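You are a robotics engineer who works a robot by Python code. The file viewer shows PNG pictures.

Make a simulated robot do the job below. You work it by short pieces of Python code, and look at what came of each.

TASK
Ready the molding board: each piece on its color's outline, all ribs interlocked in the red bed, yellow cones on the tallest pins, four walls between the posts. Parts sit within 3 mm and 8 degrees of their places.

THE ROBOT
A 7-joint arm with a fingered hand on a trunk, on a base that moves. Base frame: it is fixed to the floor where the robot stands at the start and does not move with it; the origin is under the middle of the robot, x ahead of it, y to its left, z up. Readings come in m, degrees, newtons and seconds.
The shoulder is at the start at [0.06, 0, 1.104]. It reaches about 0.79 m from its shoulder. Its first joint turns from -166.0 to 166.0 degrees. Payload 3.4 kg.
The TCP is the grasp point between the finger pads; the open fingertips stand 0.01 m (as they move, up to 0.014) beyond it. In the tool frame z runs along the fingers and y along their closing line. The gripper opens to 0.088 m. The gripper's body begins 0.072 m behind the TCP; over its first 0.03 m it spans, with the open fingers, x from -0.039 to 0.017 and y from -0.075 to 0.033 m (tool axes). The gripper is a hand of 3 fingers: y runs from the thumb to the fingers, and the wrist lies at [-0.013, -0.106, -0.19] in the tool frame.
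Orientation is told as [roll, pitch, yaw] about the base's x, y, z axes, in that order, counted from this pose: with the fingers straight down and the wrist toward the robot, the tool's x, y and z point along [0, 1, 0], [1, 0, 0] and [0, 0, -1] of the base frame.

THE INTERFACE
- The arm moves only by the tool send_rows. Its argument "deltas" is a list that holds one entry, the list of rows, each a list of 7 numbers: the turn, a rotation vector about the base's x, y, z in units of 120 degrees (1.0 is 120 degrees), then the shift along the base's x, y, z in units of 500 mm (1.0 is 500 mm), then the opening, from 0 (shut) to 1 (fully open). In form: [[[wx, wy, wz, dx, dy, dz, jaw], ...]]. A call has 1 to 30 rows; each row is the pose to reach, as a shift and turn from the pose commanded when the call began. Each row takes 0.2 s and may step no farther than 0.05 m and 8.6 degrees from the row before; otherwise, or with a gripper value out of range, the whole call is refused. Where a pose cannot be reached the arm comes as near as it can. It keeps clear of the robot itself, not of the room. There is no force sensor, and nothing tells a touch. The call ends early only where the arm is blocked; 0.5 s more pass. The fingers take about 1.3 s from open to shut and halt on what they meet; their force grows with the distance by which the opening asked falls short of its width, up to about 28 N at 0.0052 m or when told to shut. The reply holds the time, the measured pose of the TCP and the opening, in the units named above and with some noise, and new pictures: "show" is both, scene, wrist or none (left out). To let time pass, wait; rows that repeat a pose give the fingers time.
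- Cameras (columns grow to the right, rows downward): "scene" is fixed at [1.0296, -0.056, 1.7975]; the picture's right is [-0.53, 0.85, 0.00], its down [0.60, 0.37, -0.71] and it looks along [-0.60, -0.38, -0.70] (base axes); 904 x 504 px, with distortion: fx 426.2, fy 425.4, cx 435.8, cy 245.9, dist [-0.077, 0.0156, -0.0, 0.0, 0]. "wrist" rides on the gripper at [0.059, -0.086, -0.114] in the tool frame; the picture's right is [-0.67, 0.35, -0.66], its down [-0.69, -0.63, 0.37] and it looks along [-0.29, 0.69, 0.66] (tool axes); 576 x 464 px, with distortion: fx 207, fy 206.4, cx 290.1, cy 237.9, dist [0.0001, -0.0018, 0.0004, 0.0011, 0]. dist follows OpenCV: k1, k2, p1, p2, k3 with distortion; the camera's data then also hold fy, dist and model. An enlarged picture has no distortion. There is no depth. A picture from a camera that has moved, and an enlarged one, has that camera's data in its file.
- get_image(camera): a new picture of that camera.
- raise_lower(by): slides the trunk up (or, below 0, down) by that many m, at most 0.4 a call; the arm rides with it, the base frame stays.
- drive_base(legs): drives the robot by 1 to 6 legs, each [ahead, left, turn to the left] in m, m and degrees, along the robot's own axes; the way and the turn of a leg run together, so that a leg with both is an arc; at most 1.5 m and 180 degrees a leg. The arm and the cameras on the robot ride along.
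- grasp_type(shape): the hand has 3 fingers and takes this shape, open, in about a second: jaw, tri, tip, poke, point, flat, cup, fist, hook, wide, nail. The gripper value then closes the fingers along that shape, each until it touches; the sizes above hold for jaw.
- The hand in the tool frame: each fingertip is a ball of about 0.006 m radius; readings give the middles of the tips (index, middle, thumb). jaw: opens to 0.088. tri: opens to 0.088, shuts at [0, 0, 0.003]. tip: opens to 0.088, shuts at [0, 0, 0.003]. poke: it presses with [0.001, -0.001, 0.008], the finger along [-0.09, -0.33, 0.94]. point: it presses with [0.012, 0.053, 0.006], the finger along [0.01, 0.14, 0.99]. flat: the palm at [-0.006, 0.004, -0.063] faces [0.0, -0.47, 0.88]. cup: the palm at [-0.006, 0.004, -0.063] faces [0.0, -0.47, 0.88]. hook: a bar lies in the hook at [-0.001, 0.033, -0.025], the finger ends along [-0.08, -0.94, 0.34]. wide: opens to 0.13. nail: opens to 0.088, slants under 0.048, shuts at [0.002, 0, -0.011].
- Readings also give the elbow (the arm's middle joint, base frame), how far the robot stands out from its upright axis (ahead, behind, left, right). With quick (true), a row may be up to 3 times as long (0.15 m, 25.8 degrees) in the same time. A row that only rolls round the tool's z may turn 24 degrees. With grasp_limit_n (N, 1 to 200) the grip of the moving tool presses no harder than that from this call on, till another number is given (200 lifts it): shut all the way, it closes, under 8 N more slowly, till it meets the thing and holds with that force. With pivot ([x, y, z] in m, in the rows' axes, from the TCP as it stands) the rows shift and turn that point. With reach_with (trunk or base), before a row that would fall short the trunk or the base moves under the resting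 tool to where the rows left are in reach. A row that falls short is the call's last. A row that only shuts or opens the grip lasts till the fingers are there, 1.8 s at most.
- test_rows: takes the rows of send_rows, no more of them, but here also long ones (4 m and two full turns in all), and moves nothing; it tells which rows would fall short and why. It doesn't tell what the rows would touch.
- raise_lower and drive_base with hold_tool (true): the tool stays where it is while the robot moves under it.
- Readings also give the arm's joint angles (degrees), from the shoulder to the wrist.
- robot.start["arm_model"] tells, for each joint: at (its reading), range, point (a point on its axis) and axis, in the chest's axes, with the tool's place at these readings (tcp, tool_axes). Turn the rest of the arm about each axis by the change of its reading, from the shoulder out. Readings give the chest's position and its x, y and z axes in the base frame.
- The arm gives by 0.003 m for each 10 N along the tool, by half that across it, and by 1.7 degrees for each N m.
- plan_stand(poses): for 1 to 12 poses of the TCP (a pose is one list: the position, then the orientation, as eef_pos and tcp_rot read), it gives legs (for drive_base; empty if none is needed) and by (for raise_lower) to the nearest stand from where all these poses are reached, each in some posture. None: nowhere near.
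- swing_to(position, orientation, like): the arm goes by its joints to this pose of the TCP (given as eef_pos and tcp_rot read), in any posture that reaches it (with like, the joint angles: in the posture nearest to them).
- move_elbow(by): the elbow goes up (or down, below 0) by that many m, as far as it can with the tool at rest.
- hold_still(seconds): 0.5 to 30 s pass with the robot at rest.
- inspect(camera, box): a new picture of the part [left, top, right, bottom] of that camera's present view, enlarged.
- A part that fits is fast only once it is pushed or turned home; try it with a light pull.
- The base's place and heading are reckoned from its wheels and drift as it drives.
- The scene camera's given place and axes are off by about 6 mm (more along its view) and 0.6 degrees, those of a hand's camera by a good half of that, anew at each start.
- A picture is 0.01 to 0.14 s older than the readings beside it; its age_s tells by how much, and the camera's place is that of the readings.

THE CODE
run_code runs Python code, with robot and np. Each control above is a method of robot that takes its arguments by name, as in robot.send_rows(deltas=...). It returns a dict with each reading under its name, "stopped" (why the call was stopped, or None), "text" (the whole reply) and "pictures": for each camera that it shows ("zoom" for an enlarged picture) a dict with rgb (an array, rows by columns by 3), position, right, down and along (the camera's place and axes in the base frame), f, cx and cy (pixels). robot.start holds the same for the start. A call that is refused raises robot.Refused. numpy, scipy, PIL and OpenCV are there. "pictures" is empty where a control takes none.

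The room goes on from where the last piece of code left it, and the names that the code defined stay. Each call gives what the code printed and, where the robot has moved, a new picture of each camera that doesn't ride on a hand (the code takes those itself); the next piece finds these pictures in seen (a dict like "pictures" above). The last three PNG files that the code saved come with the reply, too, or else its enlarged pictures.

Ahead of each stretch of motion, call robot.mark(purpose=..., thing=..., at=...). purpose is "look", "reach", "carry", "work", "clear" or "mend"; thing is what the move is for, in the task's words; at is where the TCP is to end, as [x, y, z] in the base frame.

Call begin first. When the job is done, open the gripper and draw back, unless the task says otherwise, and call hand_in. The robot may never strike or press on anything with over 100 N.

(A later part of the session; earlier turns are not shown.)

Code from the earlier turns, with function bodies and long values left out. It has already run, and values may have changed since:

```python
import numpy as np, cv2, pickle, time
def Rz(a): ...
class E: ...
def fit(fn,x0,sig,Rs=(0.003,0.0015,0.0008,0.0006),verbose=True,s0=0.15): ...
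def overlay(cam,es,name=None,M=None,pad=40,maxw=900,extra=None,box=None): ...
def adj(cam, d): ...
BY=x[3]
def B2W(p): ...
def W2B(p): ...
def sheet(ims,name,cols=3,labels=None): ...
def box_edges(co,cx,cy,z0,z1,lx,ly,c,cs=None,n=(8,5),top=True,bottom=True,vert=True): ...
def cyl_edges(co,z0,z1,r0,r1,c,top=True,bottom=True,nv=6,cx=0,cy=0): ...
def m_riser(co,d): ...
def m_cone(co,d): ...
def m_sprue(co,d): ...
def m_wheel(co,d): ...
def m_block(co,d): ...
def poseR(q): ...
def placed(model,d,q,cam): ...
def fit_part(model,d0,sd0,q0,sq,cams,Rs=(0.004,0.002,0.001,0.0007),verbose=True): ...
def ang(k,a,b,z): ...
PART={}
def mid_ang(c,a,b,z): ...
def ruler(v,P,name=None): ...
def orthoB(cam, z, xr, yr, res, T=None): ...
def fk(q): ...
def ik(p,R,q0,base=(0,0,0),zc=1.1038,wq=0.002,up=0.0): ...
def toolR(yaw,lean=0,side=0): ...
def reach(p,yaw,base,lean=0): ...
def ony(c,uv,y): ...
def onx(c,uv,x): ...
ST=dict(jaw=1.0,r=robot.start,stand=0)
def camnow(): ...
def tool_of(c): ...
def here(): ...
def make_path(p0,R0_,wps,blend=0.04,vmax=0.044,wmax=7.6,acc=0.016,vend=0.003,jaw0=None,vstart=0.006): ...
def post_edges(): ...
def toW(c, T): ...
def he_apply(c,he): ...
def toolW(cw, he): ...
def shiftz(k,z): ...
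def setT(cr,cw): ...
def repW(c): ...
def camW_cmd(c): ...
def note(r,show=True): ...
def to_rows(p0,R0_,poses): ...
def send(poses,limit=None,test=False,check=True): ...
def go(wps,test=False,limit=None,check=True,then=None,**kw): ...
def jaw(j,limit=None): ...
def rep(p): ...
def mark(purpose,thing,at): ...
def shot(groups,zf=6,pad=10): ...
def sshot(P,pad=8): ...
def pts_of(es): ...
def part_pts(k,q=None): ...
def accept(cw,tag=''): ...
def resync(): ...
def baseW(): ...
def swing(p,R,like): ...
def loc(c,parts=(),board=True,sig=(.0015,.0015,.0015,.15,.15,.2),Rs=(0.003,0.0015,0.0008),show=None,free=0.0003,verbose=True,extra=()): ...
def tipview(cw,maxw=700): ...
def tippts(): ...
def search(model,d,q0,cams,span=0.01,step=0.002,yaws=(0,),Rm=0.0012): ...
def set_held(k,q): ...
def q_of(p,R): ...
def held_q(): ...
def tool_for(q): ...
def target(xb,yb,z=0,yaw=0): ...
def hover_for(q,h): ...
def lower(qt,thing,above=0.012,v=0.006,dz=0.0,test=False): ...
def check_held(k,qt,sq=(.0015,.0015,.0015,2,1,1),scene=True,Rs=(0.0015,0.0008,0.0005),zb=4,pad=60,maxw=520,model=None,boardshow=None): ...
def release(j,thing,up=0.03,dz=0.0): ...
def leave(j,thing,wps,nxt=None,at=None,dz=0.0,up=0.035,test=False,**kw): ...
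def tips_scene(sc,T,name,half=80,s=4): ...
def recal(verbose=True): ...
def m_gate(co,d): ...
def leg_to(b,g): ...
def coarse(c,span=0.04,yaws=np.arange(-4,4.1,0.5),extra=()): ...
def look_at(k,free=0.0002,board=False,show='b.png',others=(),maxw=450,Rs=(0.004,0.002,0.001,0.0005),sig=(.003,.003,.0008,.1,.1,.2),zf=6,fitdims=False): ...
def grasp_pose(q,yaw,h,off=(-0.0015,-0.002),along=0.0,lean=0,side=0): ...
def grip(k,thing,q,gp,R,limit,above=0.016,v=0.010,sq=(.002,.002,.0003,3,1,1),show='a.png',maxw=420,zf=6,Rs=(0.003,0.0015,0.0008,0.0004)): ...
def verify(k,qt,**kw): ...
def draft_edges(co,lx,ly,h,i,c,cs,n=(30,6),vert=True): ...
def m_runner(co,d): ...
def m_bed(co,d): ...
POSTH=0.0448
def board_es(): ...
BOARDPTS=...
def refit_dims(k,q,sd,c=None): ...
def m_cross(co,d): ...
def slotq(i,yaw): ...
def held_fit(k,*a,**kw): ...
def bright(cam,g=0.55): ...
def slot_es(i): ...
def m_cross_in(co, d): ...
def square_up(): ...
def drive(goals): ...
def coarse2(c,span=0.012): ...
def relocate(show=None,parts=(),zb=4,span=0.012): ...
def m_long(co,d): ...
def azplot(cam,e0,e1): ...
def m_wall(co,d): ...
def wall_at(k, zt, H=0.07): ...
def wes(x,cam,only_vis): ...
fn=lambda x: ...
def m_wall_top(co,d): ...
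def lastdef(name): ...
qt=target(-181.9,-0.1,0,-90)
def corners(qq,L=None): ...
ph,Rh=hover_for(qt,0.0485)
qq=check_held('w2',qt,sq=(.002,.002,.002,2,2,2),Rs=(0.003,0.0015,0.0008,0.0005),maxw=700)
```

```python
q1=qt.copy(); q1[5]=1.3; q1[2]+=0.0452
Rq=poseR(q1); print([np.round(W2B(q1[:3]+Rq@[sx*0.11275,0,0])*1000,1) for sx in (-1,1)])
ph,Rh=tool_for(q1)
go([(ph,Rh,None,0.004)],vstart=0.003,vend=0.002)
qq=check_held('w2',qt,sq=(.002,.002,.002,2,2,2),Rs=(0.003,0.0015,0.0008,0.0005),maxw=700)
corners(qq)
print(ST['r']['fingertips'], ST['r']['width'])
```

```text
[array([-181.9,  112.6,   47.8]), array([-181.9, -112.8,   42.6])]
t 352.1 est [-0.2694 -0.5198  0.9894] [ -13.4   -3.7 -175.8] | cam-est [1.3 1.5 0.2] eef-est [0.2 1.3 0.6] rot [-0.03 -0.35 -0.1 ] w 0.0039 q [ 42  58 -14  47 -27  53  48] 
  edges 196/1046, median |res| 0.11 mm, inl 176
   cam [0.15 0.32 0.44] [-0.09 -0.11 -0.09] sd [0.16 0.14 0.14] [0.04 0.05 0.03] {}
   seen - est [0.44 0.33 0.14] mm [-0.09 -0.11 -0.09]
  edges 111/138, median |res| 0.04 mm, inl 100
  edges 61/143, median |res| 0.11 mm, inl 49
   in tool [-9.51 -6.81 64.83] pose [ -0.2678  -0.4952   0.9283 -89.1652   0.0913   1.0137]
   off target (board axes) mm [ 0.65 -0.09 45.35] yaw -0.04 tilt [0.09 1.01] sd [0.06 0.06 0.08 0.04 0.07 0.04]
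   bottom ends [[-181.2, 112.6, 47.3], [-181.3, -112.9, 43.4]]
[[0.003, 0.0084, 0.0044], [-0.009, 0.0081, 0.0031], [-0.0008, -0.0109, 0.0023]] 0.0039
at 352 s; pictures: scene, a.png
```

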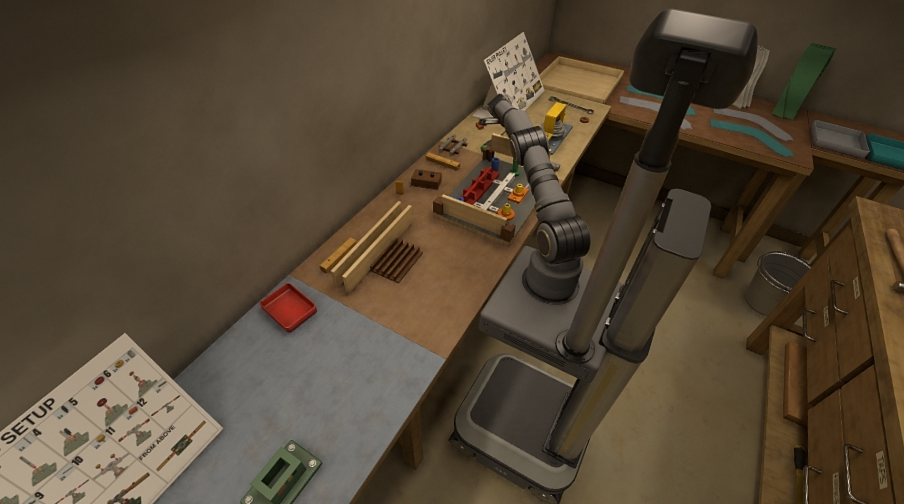

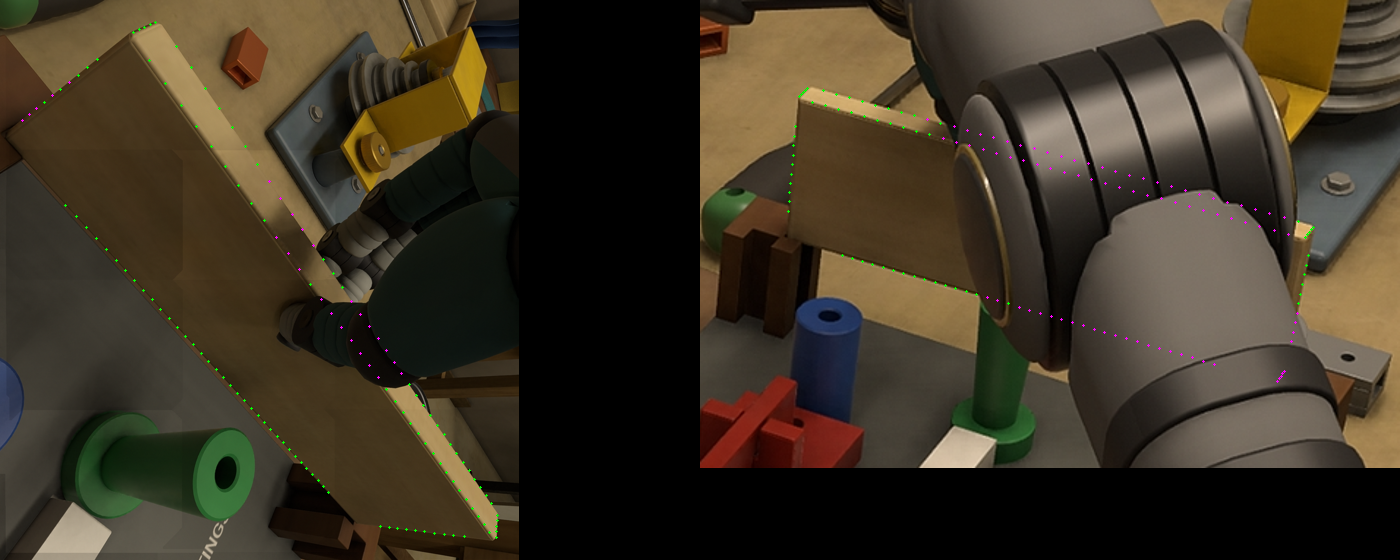

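```python
q1=qt.copy(); q1[5]=0.9; q1[2]+=0.0442
p1,R1=tool_for(q1)
q2=qt.copy(); q2[5]=0.3; q2[2]+=0.035
p2,R2=tool_for(q2)
go([(p1,R1,None,0.002),(p2,R2,None,0.005)],blend=0.0005,vstart=0.002,vend=0.003)
qq=check_held('w2',qt,sq=(.002,.002,.002,2,2,2),Rs=(0.003,0.0015,0.0008,0.0005),maxw=700)
corners(qq)
print(ST['r']['fingertips'], ST['r']['width'])
```

```text
t 353.2 est [-0.2696 -0.5187  0.9794] [ -12.6   -3.8 -175.9] | cam-est [-0.5  0.3  0.1] eef-est [-1.1  0.1  0.3] rot [-0.02 -0.19 -0.15] w 0.0039 q [ 42  58 -15  49 -28  51  49] 
  edges 178/1046, median |res| 0.10 mm, inl 164
   cam [-1.01 -0.96  0.6 ] [ 0.   -0.06 -0.08] sd [0.19 0.13 0.13] [0.04 0.07 0.03] {}
   seen - est [-0.81 -0.82  0.5 ] mm [ 0.   -0.06 -0.08]
  edges 117/138, median |res| 0.06 mm, inl 104
  edges 63/143, median |res| 0.10 mm, inl 46
   in tool [-9.76 -7.03 64.71] pose [ -0.269   -0.4957   0.9186 -89.058    0.2396   0.4508]
   off target (board axes) mm [-0.5  -0.58 35.65] yaw 0.07 tilt [0.24 0.45] sd [0.06 0.06 0.08 0.04 0.06 0.04]
   bottom ends [[-182.5, 112.1, 36.5], [-182.3, -113.4, 34.8]]
[[0.003, 0.0084, 0.0044], [-0.009, 0.0081, 0.0031], [-0.0008, -0.0109, 0.0023]] 0.0039
at 353 s; pictures: scene, a.png
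```

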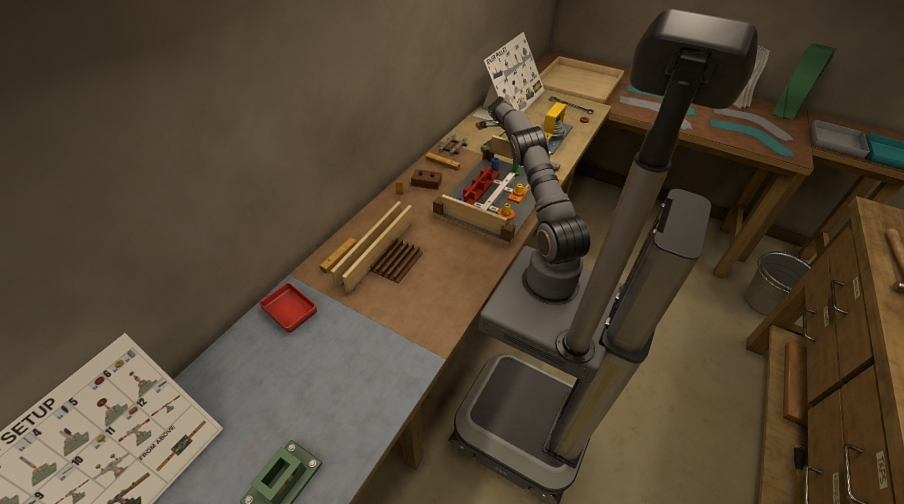

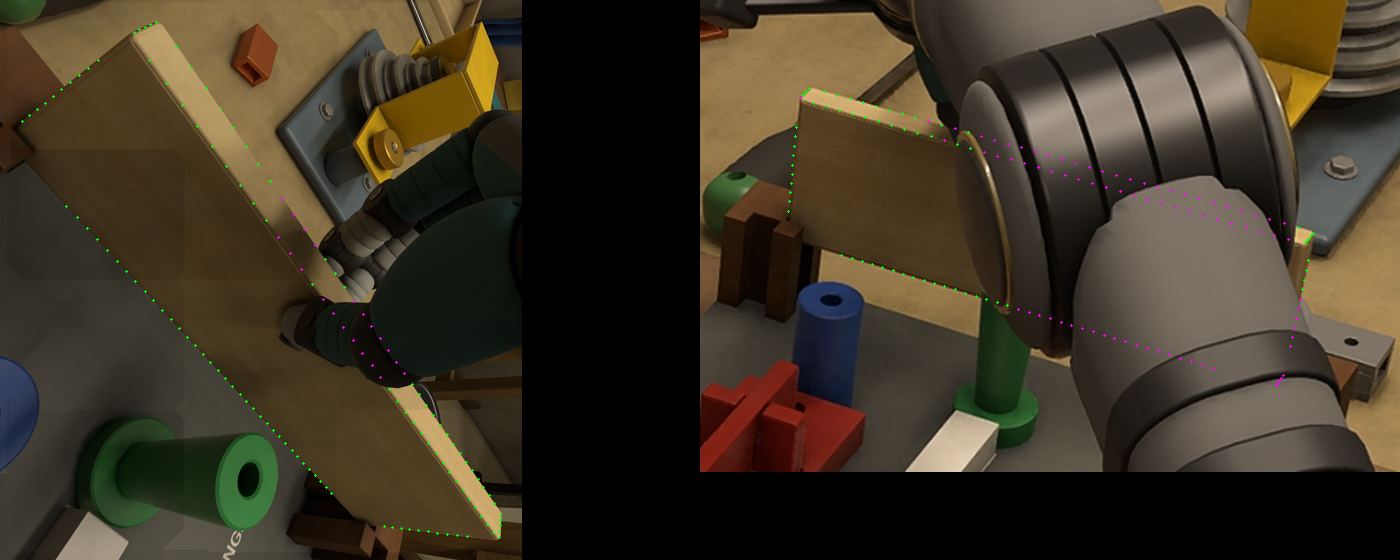

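```python
pt,Rt=tool_for(qt)
mark('carry','wall',pt)
go([(pt+[0,0,0.026],Rt,None,0.008),(pt+[0,0,0.008],Rt,None,0.012),(pt+[0,0,0.0002],Rt,None,0.005)],blend=0.001,vstart=0.004,vend=0.002)
qq=check_held('w2',qt,sq=(.002,.002,.002,2,2,2),Rs=(0.003,0.0015,0.0008,0.0005),maxw=700)
corners(qq)
print(ST['r']['fingertips'], ST['r']['width'])
```

```text
t 354.6 est [-0.2696 -0.5184  0.9447] [ -12.2   -4.  -176.1] | cam-est [ 0.4  0.4 -0.6] eef-est [0.  1.4 0. ] rot [0.02 0.07 0.01] w 0.0039 q [ 41  60 -16  53 -28  46  53] 
  edges 179/1046, median |res| 0.08 mm, inl 173
   cam [ 0.63 -0.18 -0.14] [0.13 0.09 0.07] sd [0.15 0.1  0.11] [0.03 0.06 0.03] {}
   seen - est [ 0.39 -0.11  0.18] mm [0.13 0.09 0.07]
  edges 90/138, median |res| 0.03 mm, inl 83
  edges 50/143, median |res| 0.20 mm, inl 27
   in tool [-9.71 -6.44 64.09] pose [ -0.2687  -0.4953   0.884  -88.7873  -1.0285  -0.1275]
   off target (board axes) mm [-0.28 -0.19  1.07] yaw 0.34 tilt [-1.03 -0.13] sd [0.09 0.08 0.12 0.09 0.09 0.07]
   bottom ends [[-182.8, 112.5, 0.8], [-181.5, -113.1, 1.3]]
[[0.003, 0.0084, 0.0044], [-0.009, 0.0081, 0.0031], [-0.0008, -0.0109, 0.0023]] 0.0039
at 355 s; pictures: scene, a.png
```

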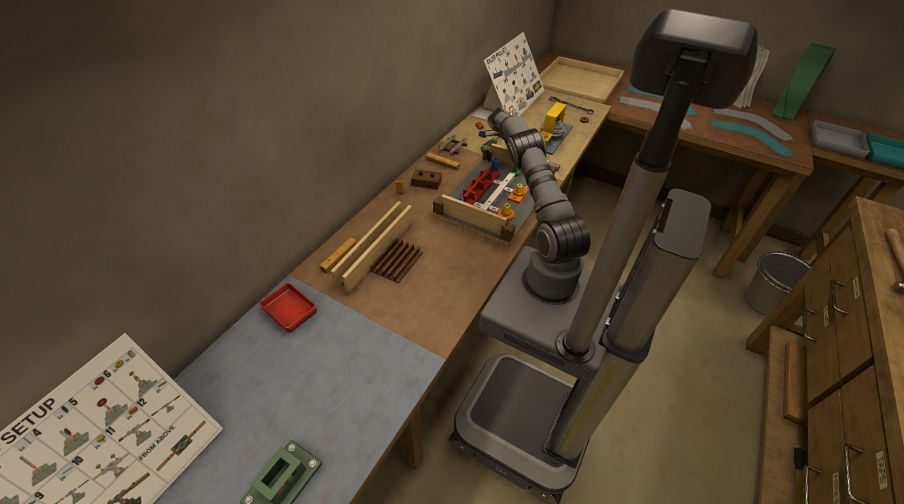

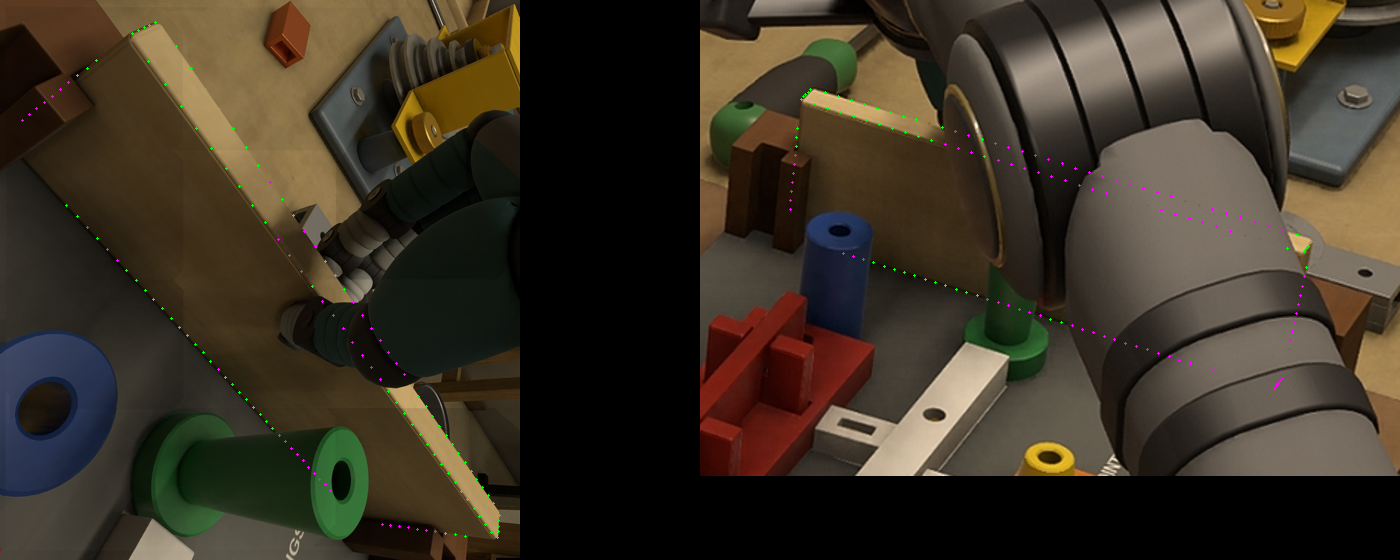

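```python
PART['w2']['noref']=True
leave(0.25,'wall',None,up=0.04)
q=verify('w2',qt)
print(PART['w3'],PART['w4'])
```

```text
t 356.8 est [-0.2693 -0.5185  0.9849] [ -12.3   -4.1 -176. ] | cam-est [-0.8  1.6 -1.1] eef-est [-0.9  2.3 -0.2] rot [-0.11  0.06 -0.05] w 0.0219 q [ 43  57 -13  51 -30  50  51] 
   seen - est [-0.35  0.44 -1.32] mm [ 0.    0.05 -0.01]
  edges 102/138, median |res| 0.04 mm, inl 100
  edges 48/143, median |res| 0.18 mm, inl 31
   w2 seated off (board axes) mm [-0.37 -0.12  0.66] yaw 0.32 tilt [-0.4  -0.16]
{'m': <function m_wall at 0x7f1f2e26bb00>, 'd': array([0.3458, 0.011 , 0.0688]), 'q': array([ 0.3488, -0.6648,  0.8658,  3.1615])} {'m': <function m_wall at 0x7f1f2e26bb00>, 'd': array([0.3458, 0.011 , 0.0688]), 'q': array([ 0.3509, -0.7048,  0.8658,  3.1452])}
at 357 s; pictures: scene, a.png
```

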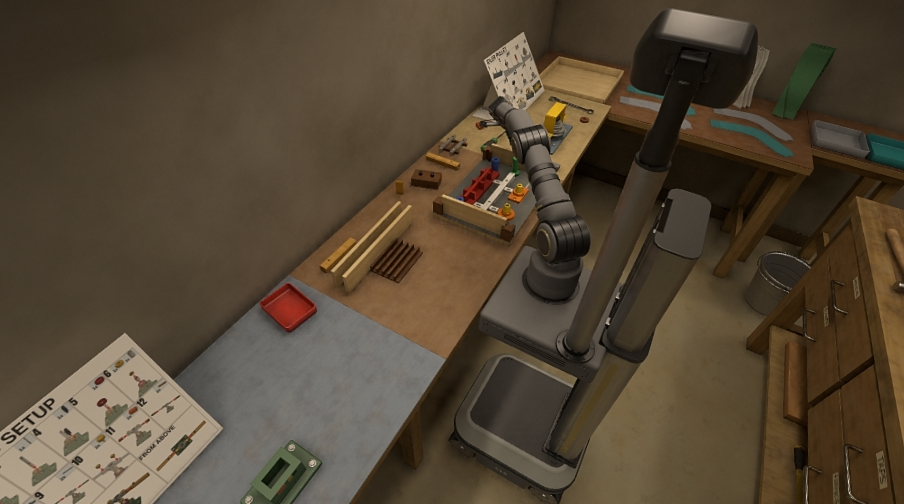

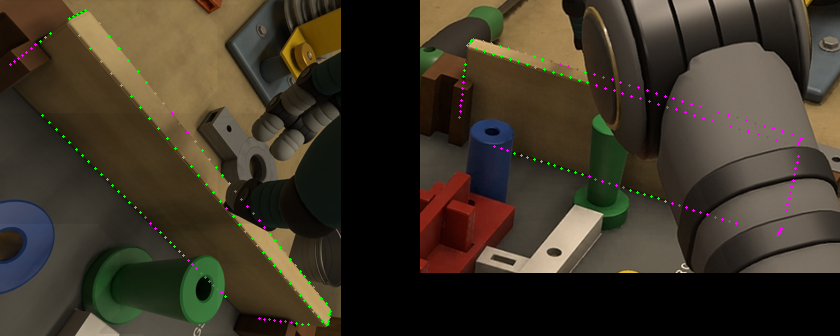

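```python
q=PART['w3']['q']
gp,R=grasp_pose(q,q[3]-90,0.0615,off=(-0.001,-0.0005))
mark('reach','wall',gp)
go([(np.array([-0.20,-0.53,1.02]),None,0.25),(np.array([0.05,-0.58,1.035]),toolR(-130),0.25),(gp+[-0.04,0.01,0.075],None,0.25),(gp+[0,0,0.04],R,0.25)],blend=0.04,vstart=0.012)
PART['w3']['m']=m_wall_top
q=look_at('w3',zf=4,maxw=800,Rs=(0.006,0.003,0.0015,0.0007))
```

```text
t 361.1 est [ 0.3498 -0.6653  0.9673] [  0.    0.  -86.8] | cam-est [ 1.7  1.1 -1.9] eef-est [ 2.2  0.3 -0.8] rot [ 0.45  0.08 -0.11] w 0.0219 q [  4  24  17 106 -41  17  43] 
  edges 78/102, median |res| 0.12 mm, inl 66
   w3 seen - expected [ 0.69 -2.43  0.68 -0.11]
at 361 s; pictures: scene, b.png
```

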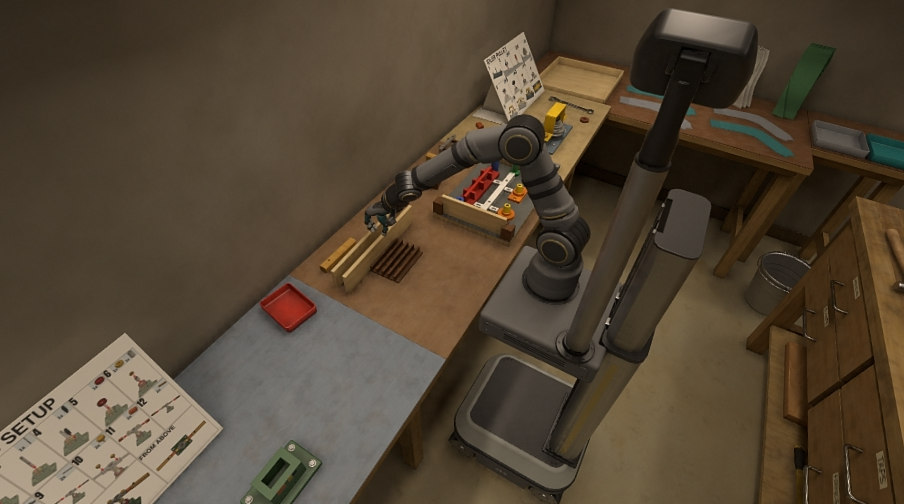

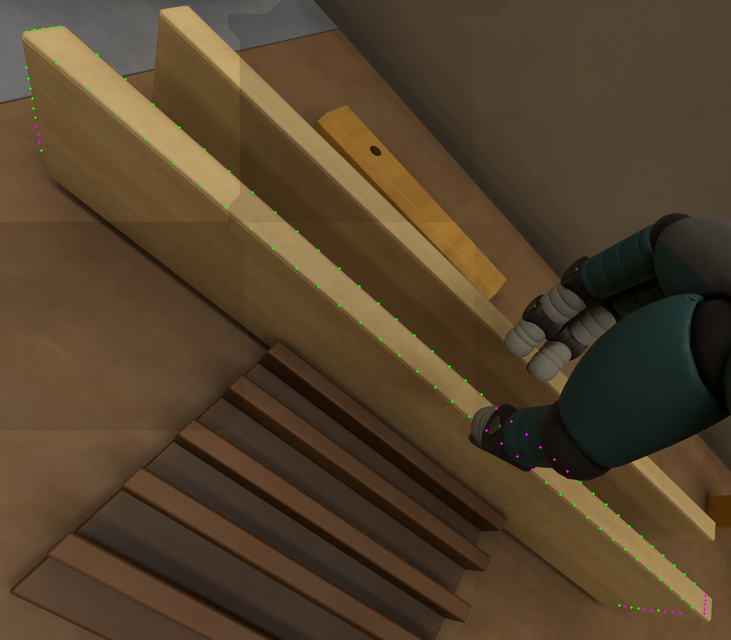

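```python
qq,sd=held_fit('w3',[ST['lastc']],np.r_[q[:4],0,0],(.003,.003,.003,1,0.5,0.5),Rs=(0.003,0.0015,0.0007),show=None)
print(np.round(q,4),np.round(qq,4),np.round(sd*[1000,1000,1000,1,1,1],2))
top=qq[:3]+poseR(qq)@[0,0,0.0615]; print(top, q[:3]+[0,0,0.0615])
```

```text
edges 82/102, median |res| 0.04 mm, inl 82
[ 0.3495 -0.6673  0.8664  3.0475] [ 0.3477 -0.6667  0.8689  3.0436 -0.684   0.0802] [0.49 0.18 0.24 0.12 0.15 0.21]
[ 0.3477 -0.6659  0.9304] [ 0.3495 -0.6673  0.9279]
at 361 s; pictures: none, as the robot has not moved
```

```python
q=np.r_[top-[0,0,0.0615+0.0005],qq[3]]
gp,R=grasp_pose(q,q[3]-90,0.0615,off=(-0.001,-0.0005))
qq=grip('w3','wall',q,gp,R,12,above=0.021,sq=(.002,.002,.001,2,3,1),zf=4,Rs=(0.006,0.003,0.0015,0.0007),maxw=700)
```

```text
t 363.6 est [ 0.3488 -0.6664  0.9299] [  0.   0. -87.] | cam-est [ 0.7  1.2 -3.6] eef-est [ 0.3  2.  -1.1] rot [0.35 0.08 0.01] w 0.0075 q [ -3  29   8 107 -47  11  51] 
   tips [[0.0049, 0.0097, 0.0034], [-0.0096, 0.0099, 0.0043], [0.0004, -0.0095, 0.0025]]
  edges 85/102, median |res| 0.03 mm, inl 80
   in tool [ 0.14  0.06 60.32] pose [ 0.3489 -0.6664  0.8696  2.9051 -0.4714 -0.0065]
at 364 s; pictures: scene, a.png
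```

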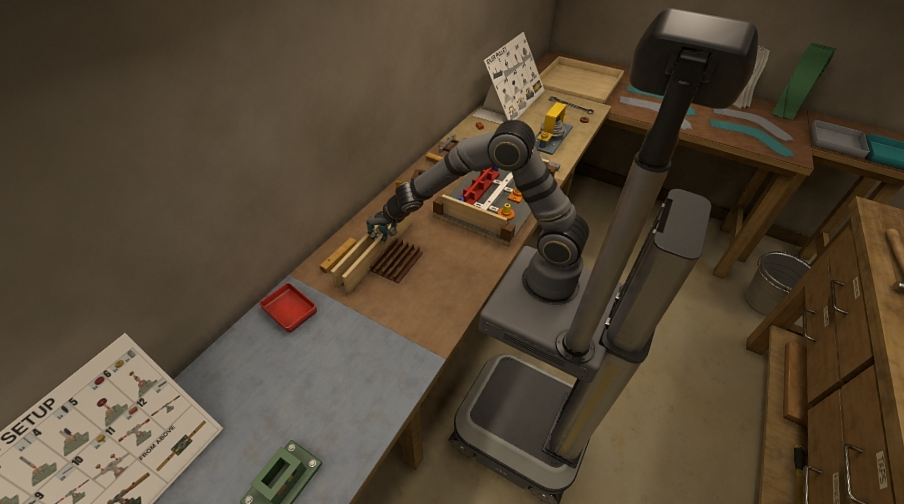

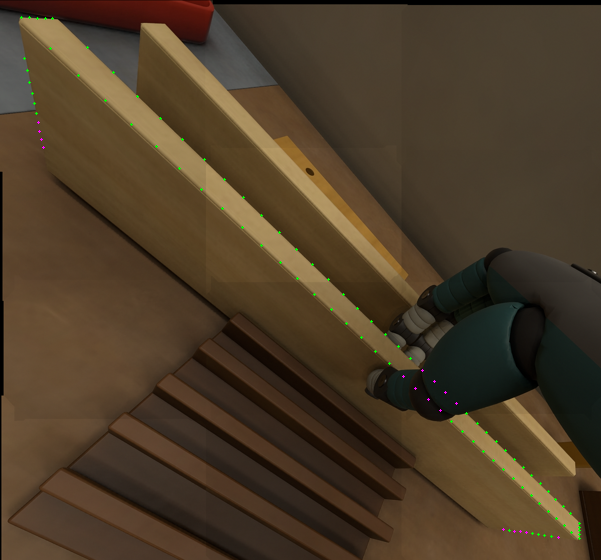

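```python
square_up()
PART['w3']['m']=m_wall
qt=target(0.15,-122.1,0,0)
ph,Rh=hover_for(qt,0.058)
p=ST['p'].copy(); R=ST['R'].copy()
wps=[(p+[0,0,0.045],R,None,0.014),(p+[-0.005,0.005,0.12],R,None,0.03),(np.r_[ph[:2],1.052],Rh,None,0.04),(ph,Rh,None,0.014)]
poses=make_path(ST['p'],ST['R'],wps,blend=0.025,vstart=0.005,vend=0.004)
print(len(poses))
for P_ in poses: print(np.round(P_[0],3), end=' ')
mark('carry','wall',tool_for(qt)[0])
go(wps,blend=0.025,vstart=0.005,vend=0.004)
qq=check_held('w3',qt,sq=(.003,.003,.003,4,3,3),Rs=(0.006,0.003,0.0015,0.0008,0.0005),maxw=700,boardshow='b.png')
corners(qq)
print(ST['r']['fingertips'], ST['r']['width'])
```

```text
21
[ 0.349 -0.666  0.941] [ 0.349 -0.666  0.955] [ 0.349 -0.666  0.969] [ 0.348 -0.666  0.985] [ 0.346 -0.664  1.013] [ 0.34  -0.662  1.041] [ 0.308 -0.657  1.05 ] [ 0.269 -0.653  1.05 ] [ 0.23  -0.649  1.05 ] [ 0.191 -0.645  1.051] [ 0.151 -0.64   1.051] [ 0.112 -0.636  1.051] [ 0.073 -0.632  1.051] [ 0.034 -0.627  1.051] [-0.005 -0.623  1.052] [-0.044 -0.619  1.052] [-0.072 -0.616  1.05 ] [-0.083 -0.615  1.039] [-0.085 -0.614  1.026] [-0.085 -0.614  1.012] [-0.085 -0.614  1.001] t 369.2 est [-0.0847 -0.6145  1.0013] [ -0.    0.2 -89. ] | cam-est [ 0.2 -0.8 -2.3] eef-est [ 1.   1.4 -1.1] rot [ 0.49 -0.07 -0.06] w 0.0066 q [ 69  43  35  75   5  41 -51] 
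  edges 245/1046, median |res| 0.09 mm, inl 211
   cam [ 0.13 -0.47 -0.95] [ 0.41 -0.02 -0.09] sd [0.24 0.29 0.09] [0.08 0.05 0.02] {}
   seen - est [ 0.03  0.43 -1.57] mm [ 0.41 -0.02 -0.09]
  edges 35/138, median |res| 0.23 mm, inl 23
  edges 53/143, median |res| 0.82 mm, inl 19
   in tool [-0.33 -1.23 61.57] pose [-0.085  -0.6121  0.9381  0.3699  4.2616 -0.0873]
   off target (board axes) mm [-0.4   2.17 55.19] yaw -0.50 tilt [ 4.26 -0.09] sd [0.77 0.26 0.5  0.06 0.16 0.08]
   bottom ends [[-173.1, -118.4, 54.9], [172.6, -121.4, 55.5]]
[[0.0049, 0.0097, 0.0034], [-0.0098, 0.0077, 0.0029], [0.0011, -0.0096, 0.003]] 0.0066
at 369 s; pictures: scene, b.png, a.png
```

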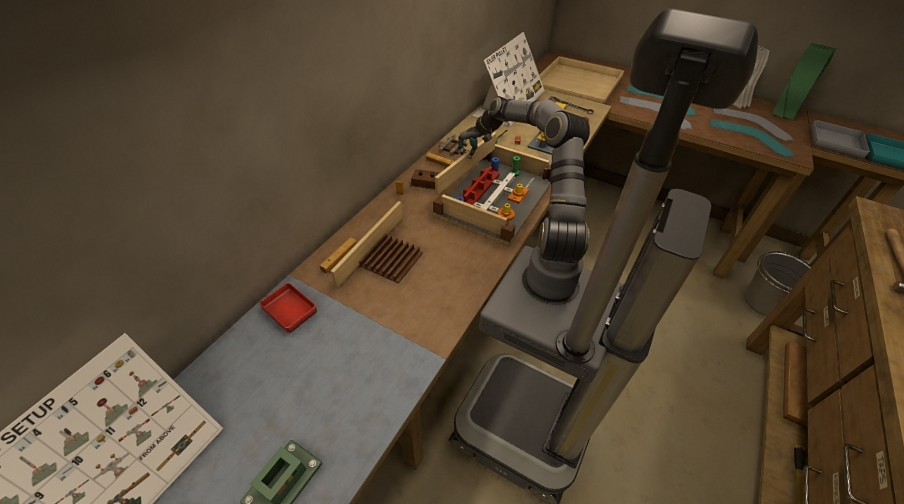

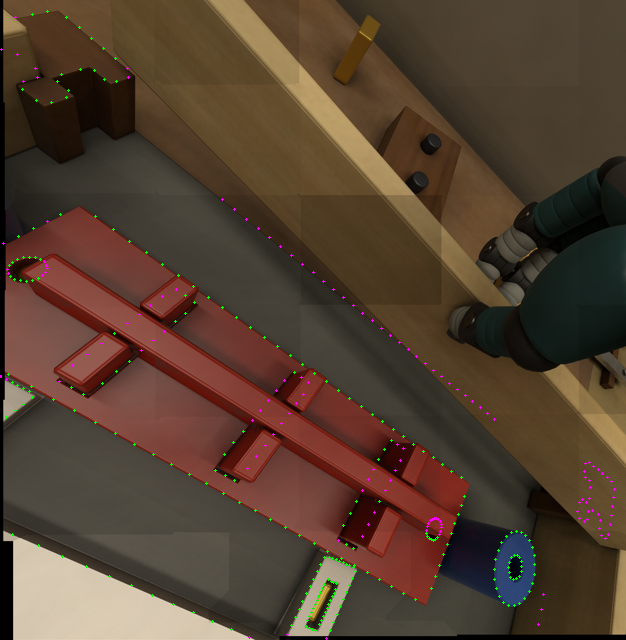

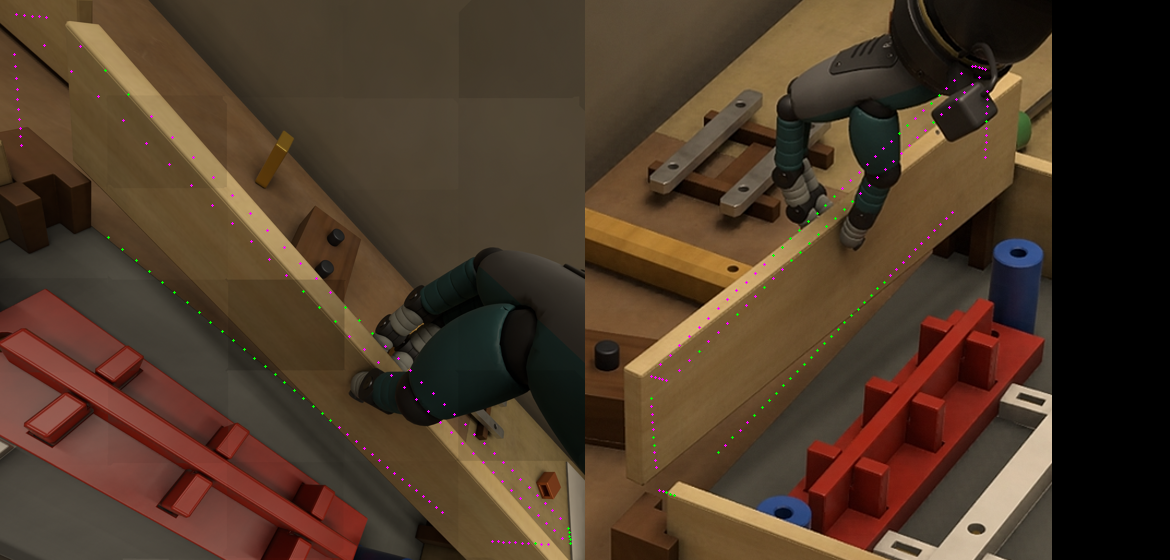

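```python
def refit(k,qt,q0,yaws=(-9,-6,-3,0,3,6),zf=4):
    P=PART[k]; pts=np.vstack([part_pts(k,np.r_[q0[:3],q0[3]+y,q0[4:]]) for y in (min(yaws),0,max(yaws))])
    cw=shot([(pts,zf)],pad=14); cs=sshot(pts,16); best=None
    for y in yaws:
        qq,dd,sd,Ms,ce=fit_part(P['m'],P['d'],np.zeros(len(P['d'])),np.r_[q0[:3],q0[3]+y,q0[4:]],(.003,.003,.003,3,3,3),[cw,cs],Rs=(0.006,0.003,0.0015,0.0008,0.0005),verbose=False)
        print(y,np.round(qq,4),type(Ms[0]))
    return cw,cs
q0=np.r_[qt[:2],qt[2]+0.056,qt[3],0,0]
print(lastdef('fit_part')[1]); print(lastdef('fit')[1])
cw,cs=refit('w3',qt,q0)
```

```text
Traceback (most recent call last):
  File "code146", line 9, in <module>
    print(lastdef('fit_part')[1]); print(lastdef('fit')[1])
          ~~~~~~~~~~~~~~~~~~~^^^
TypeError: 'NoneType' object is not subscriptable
at 369 s; pictures: none, as the robot has not moved
```

```python
cw,cs=refit('w3',qt,q0)
```

```text
-9 [-0.085  -0.6136  0.9392 -5.9465 -0.102   0.8784] <class 'dict'>
-6 [-0.085  -0.6136  0.9392 -5.9463 -0.1023  0.8783] <class 'dict'>
-3 [-0.0901 -0.6127  0.9407 -4.7402 -0.7509 -0.5813] <class 'dict'>
0 [-0.084  -0.6126  0.9388  0.934   5.3843 -0.1487] <class 'dict'>
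3 [-0.0821 -0.6136  0.9401  2.4921  3.1243 -0.3268] <class 'dict'>
6 [-0.0823 -0.6155  0.9397  7.1495  0.7612 -0.132 ] <class 'dict'>
at 369 s; pictures: 2410_zoom.png, 2411_zoom.png, 2412_zoom.png
```

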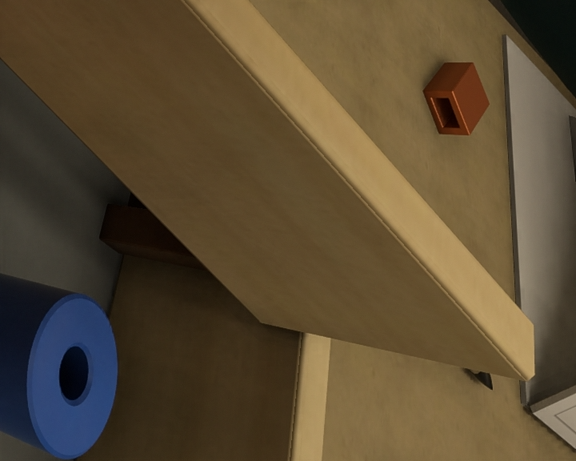

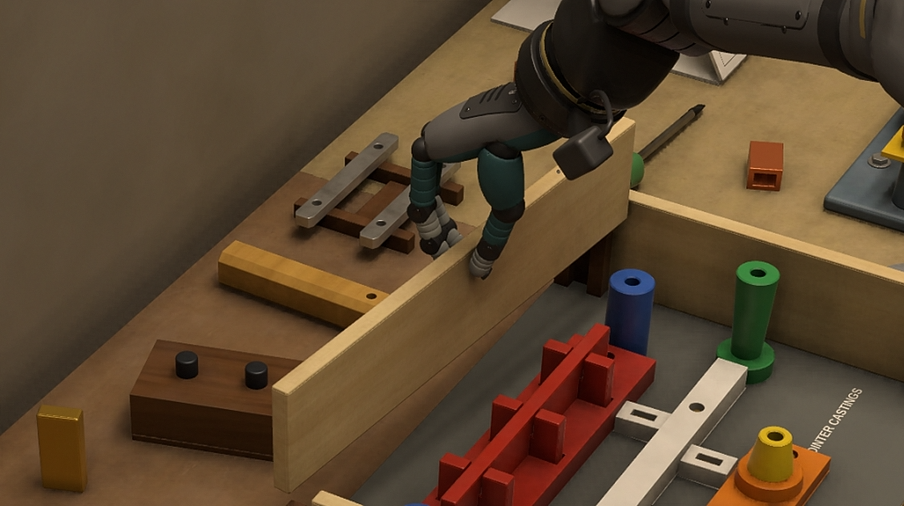

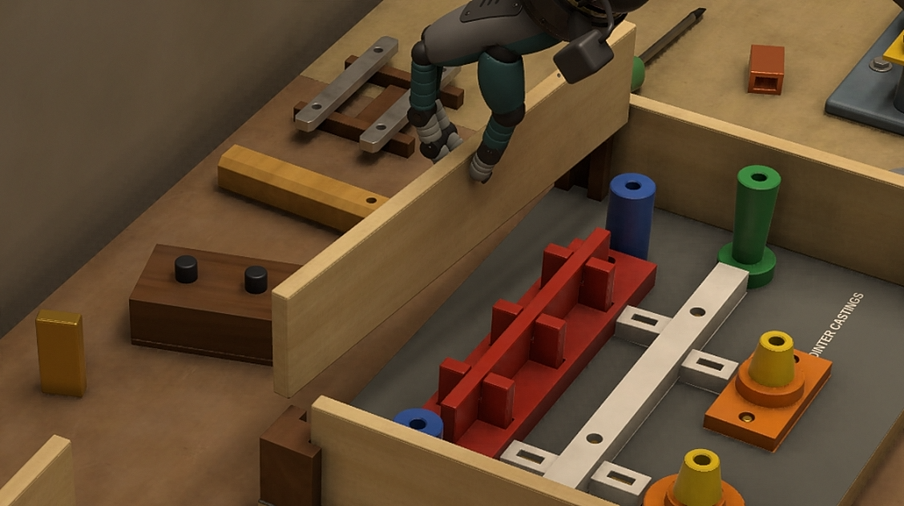

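```python
set_held('w3',np.array([-0.085,-0.6136,0.9392,-5.9465,-0.102,0.8784]))
qq=check_held('w3',qt,sq=(.002,.002,.002,2,2,2),Rs=(0.003,0.0015,0.0008,0.0005),maxw=700)
corners(qq)
ph,Rh=hover_for(qt,0.0505)
poses=make_path(ST['p'],ST['R'],[(ph,Rh,None,0.008)],vstart=0.003,vend=0.002)
for P_ in poses:
    pw=P_[0]+P_[1]@ST['hp']; Rw=P_[1]@ST['hR']
    print([np.round(W2B(pw+Rw@[sx*0.1735,sy*0.006,0])*1000,1) for sx,sy in ((-1,-1),(-1,1),(1,0))])
```

```text
in tool [-0.35  0.22 60.48] pose [-0.085  -0.6136  0.9392 -5.9465 -0.102   0.8784]
  edges 231/1046, median |res| 0.08 mm, inl 200
   cam [-0.1  -0.39  0.04] [ 0.11 -0.03 -0.  ] sd [0.24 0.29 0.09] [0.08 0.05 0.02] {}
   seen - est [-0.05 -0.17 -0.15] mm [ 0.11 -0.03 -0.  ]
  edges 128/138, median |res| 0.04 mm, inl 123
  edges 123/143, median |res| 0.12 mm, inl 86
   in tool [-0.39  0.15 60.44] pose [-0.0851 -0.6136  0.9391 -5.9421  0.007   0.8591]
   off target (board axes) mm [-0.48  0.73 56.15] yaw -6.82 tilt [0.01 0.86] sd [0.07 0.04 0.05 0.01 0.04 0.02]
   bottom ends [[-172.0, -100.9, 58.7], [171.3, -141.9, 53.6]]
[array([-173.5, -110.1,   57.5]), array([-172.3,  -98.1,   57.5]), array([ 172.4, -138.9,   53.1])]
[array([-173.6, -113.8,   56. ]), array([-172.6, -101.8,   56. ]), array([ 172.8, -135.4,   52.5])]
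[array([-173.6, -117.5,   54.6]), array([-172.9, -105.5,   54.6]), array([ 173.1, -132. ,   52. ])]
[array([-173.6, -121.2,   53.1]), array([-173.1, -109.3,   53.1]), array([ 173.4, -128.5,   51.5])]
[array([-173.5, -125. ,   51.7]), array([-173.3, -113. ,   51.7]), array([ 173.6, -125. ,   50.9])]
[array([-173.3, -128.1,   50.5]), array([-173.3, -116.1,   50.5]), array([ 173.7, -122.1,   50.5])]
at 369 s; pictures: a.png
```

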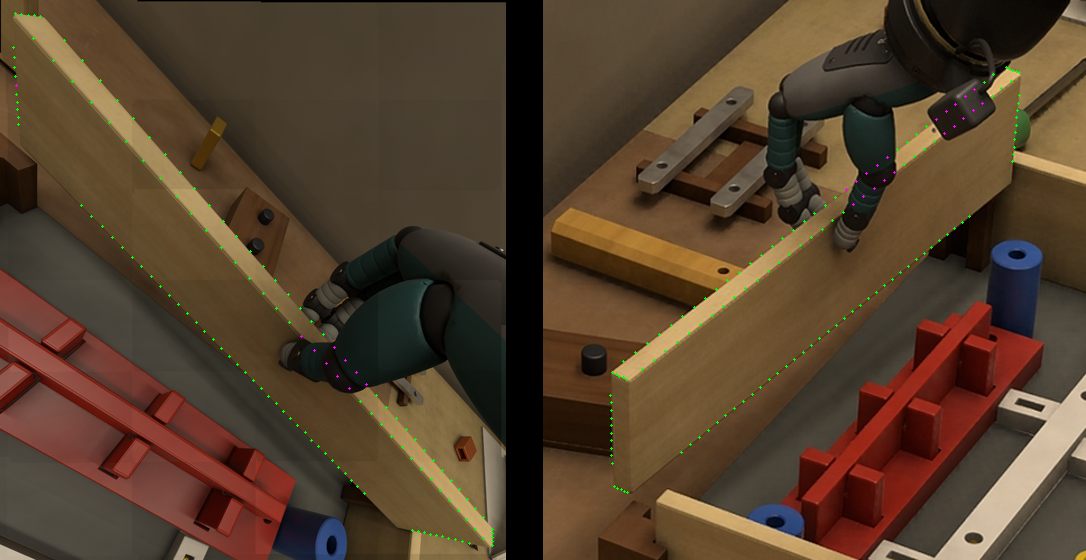

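```python
go([(ph,Rh,None,0.008)],vstart=0.003,vend=0.002)
qq=check_held('w3',qt,sq=(.002,.002,.002,3,2,2),Rs=(0.006,0.003,0.0015,0.0008,0.0005),maxw=700)
corners(qq)
print(ST['r']['fingertips'], ST['r']['width'])
```

```text
t 370.8 est [-0.0851 -0.6149  0.9939] [  0.9   0.6 -82.3] | cam-est [ 0.9 -0.1  0. ] eef-est [-1.1  0.6  0.7] rot [-0.48  0.01 -0.02] w 0.0066 q [ 70  48  37  71   5  46 -58] 
  edges 270/1046, median |res| 0.10 mm, inl 222
   cam [ 1.15 -0.85 -0.07] [-0.15 -0.01 -0.2 ] sd [0.24 0.27 0.09] [0.07 0.06 0.02] {}
   seen - est [ 0.86 -0.99  0.16] mm [-0.15 -0.01 -0.2 ]
  edges 121/138, median |res| 0.25 mm, inl 71
  edges 113/143, median |res| 0.15 mm, inl 83
   in tool [-0.53  0.04 60.33] pose [-0.0838 -0.6154  0.9337  2.2889 -0.6144 -0.1912]
   off target (board axes) mm [ 0.71 -1.08 50.77] yaw 1.42 tilt [-0.61 -0.19] sd [0.09 0.05 0.07 0.02 0.05 0.03]
   bottom ends [[-172.0, -127.4, 50.2], [173.7, -118.9, 51.3]]
[[0.0049, 0.0097, 0.0034], [-0.0098, 0.0077, 0.0029], [0.0001, -0.01, 0.0027]] 0.0066
at 371 s; pictures: scene, a.png
```

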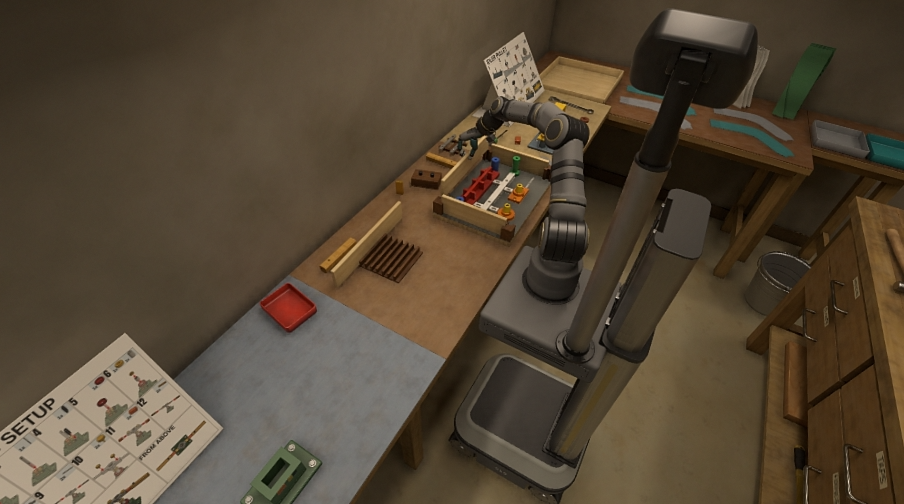

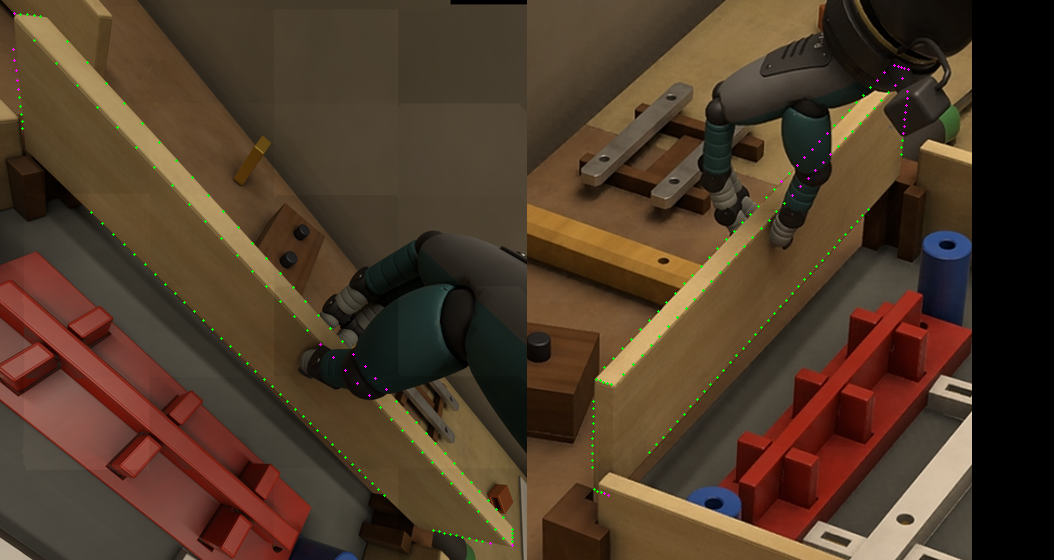

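```python
qq=check_held('w3',qt,sq=(.002,.002,.002,3,2,2),Rs=(0.003,0.0015,0.0008,0.0005),maxw=700)
corners(qq)
print(ST['r']['fingertips'], ST['r']['width'])
```

```text
edges 240/1046, median |res| 0.10 mm, inl 206
   cam [ 0.25 -0.05 -0.08] [ 0.02  0.06 -0.01] sd [0.23 0.27 0.09] [0.07 0.05 0.02] {}
   seen - est [ 0.12 -0.01 -0.06] mm [ 0.02  0.06 -0.01]
  edges 124/138, median |res| 0.21 mm, inl 106
  edges 112/143, median |res| 0.17 mm, inl 79
   in tool [-1.23 -0.08 60.19] pose [-0.0845 -0.6153  0.9338  2.3766 -0.5363 -0.3549]
   off target (board axes) mm [ 0.04 -1.04 50.85] yaw 1.50 tilt [-0.54 -0.35] sd [0.1  0.04 0.06 0.02 0.05 0.03]
   bottom ends [[-172.6, -127.7, 49.8], [173.0, -118.6, 51.9]]
[[0.0049, 0.0097, 0.0034], [-0.0098, 0.0077, 0.0029], [0.0001, -0.01, 0.0027]] 0.0066
at 371 s; pictures: a.png
```

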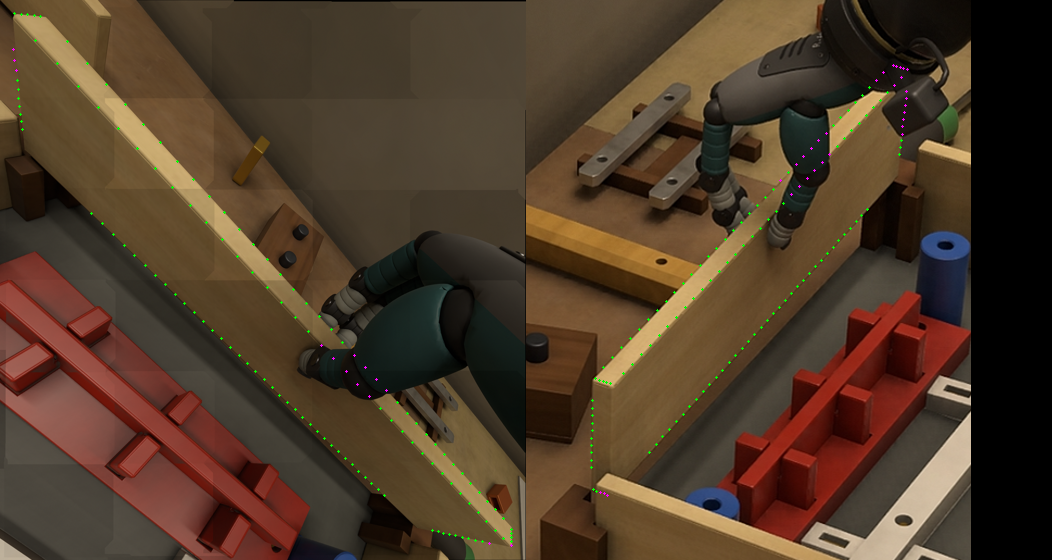

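```python
src='''
def joint(k,qt,Rs=(0.002,0.001,0.0006),show='a.png',maxw=700,apply=True,model=None):
    P=PART[k]; q0=held_q(); m=model or P['m']
    c=shot([(BOARDPTS,4),part_pts(k,q0)]); cs=sshot(np.vstack([part_pts(k,q0),BOARDPTS]),12)
    BES=board_es(); BS=[e for e in BES if e.tag=='post']
    def fn(x):
        cw=adj(c,x[6:12]); s=adj(cs,x[12:18]); q=q0+x[:6]
        return [(cw,list(BES)+placed(m,P['d'],q,cw)),(s,list(BS)+placed(m,P['d'],q,s))]
    sg=np.r_[.002,.002,.002,2,2,2, .0015,.0015,.0015,.15,.15,.2, .0006,.0006,.0006,0,0,0]
    x,sd,Ms=fit(fn,np.zeros(len(sg)),sg,Rs,True)
    print('   wrist',np.round(x[6:9]*1000,2),np.round(x[9:12],2),'scene',np.round(x[12:15]*1000,2))
    ce=fn(x); qq=q0+x[:6]
    if show: sheet([overlay(cc,es,None,M,pad=30,maxw=maxw) for (cc,es),M in zip(ce,Ms)],show,2)
    if apply: accept(ce[0][0],'board'); set_held(k,qq)
    print('   off target (board axes) mm',np.round((qq[:3]-qt[:3])@Rz(BY)*1000,2),'yaw %.2f'%((qq[3]-qt[3]+180)%360-180),'tilt',np.round(qq[4:6],2),'sd',np.round(sd[:6]*[1000,1000,1000,1,1,1],2))
    corners(qq); return qq
'''
open('lib21.py','w').write(src); exec(src)
qq=joint('w3',qt)
```

```text
edges 385/1184, median |res| 0.09 mm, inl 342
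  edges 187/271, median |res| 0.10 mm, inl 126
   wrist [ 0.06  0.49 -0.09] [-0.12  0.01  0.03] scene [-0.22  0.05  0.13]
   seen - est [0.08 0.23 0.11] mm [-0.12  0.01  0.03]
   in tool [-0.93 -0.03 60.27] pose [-0.0841 -0.6152  0.9338  2.3442 -0.324  -0.2405]
   off target (board axes) mm [ 0.42 -0.95 50.88] yaw 1.47 tilt [-0.32 -0.24] sd [0.1  0.05 0.08 0.02 0.05 0.02]
   bottom ends [[-172.2, -127.5, 50.2], [173.4, -118.6, 51.6]]
at 371 s; pictures: a.png
```

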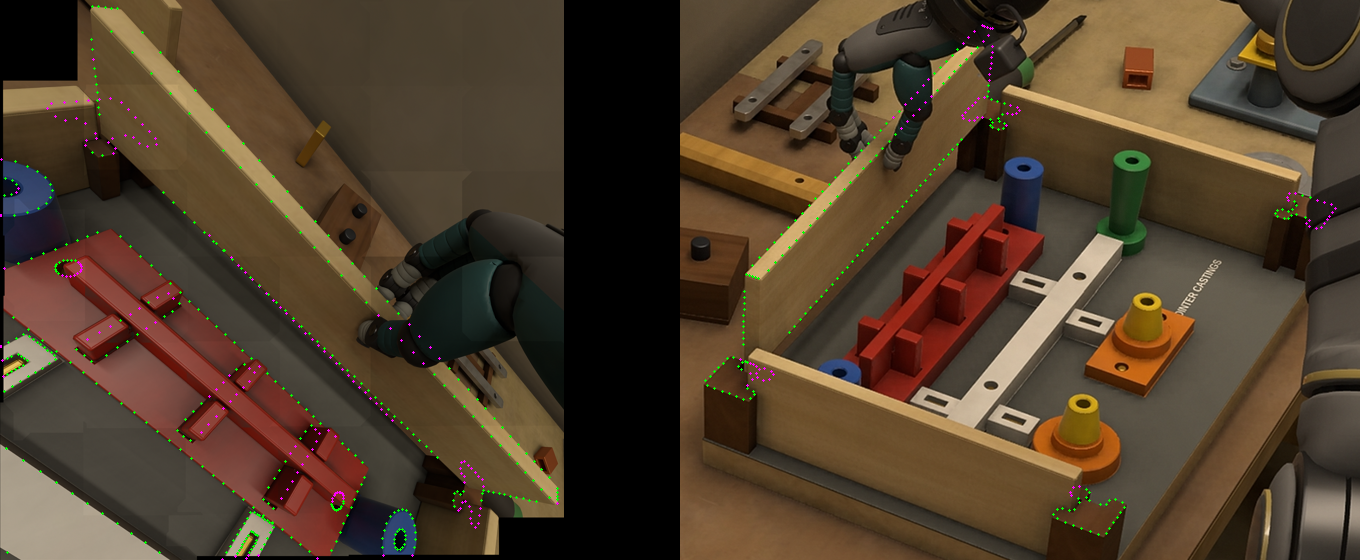

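```python
ph,Rh=hover_for(qt,0.0483)
go([(ph,Rh,None,0.003)],vstart=0.002,vend=0.0015)
qq=joint('w3',qt,Rs=(0.004,0.002,0.001,0.0006))
print(ST['r']['fingertips'], ST['r']['width'])
```

```text
t 371.7 est [-0.0842 -0.6151  0.9915] [  0.6   0.7 -83.9] | cam-est [-1.2  0.5  1. ] eef-est [-0.6  1.5  1.6] rot [-0.13 -0.29  0.51] w 0.0057 q [ 70  47  36  71   5  46 -57] 
  edges 286/1184, median |res| 0.11 mm, inl 238
  edges 139/271, median |res| 0.17 mm, inl 86
   wrist [-1.09 -0.31  0.47] [ 0.21 -0.14  0.49] scene [-0.44 -0.03 -0.07]
   seen - est [-0.05 -0.31  0.03] mm [ 0.21 -0.14  0.49]
   in tool [-1.97 -0.07 60.32] pose [-0.0855 -0.6145  0.9312  1.0623 -1.9045  1.8917]
   off target (board axes) mm [-0.96 -0.16 48.27] yaw 0.19 tilt [-1.9   1.89] sd [0.18 0.11 0.12 0.05 0.11 0.04]
   bottom ends [[-173.6, -122.8, 54.0], [172.0, -121.7, 42.6]]
[[0.005, 0.0091, 0.003], [-0.0098, 0.0077, 0.0029], [-0.0011, -0.0107, 0.0034]] 0.0057
at 372 s; pictures: scene, a.png
```

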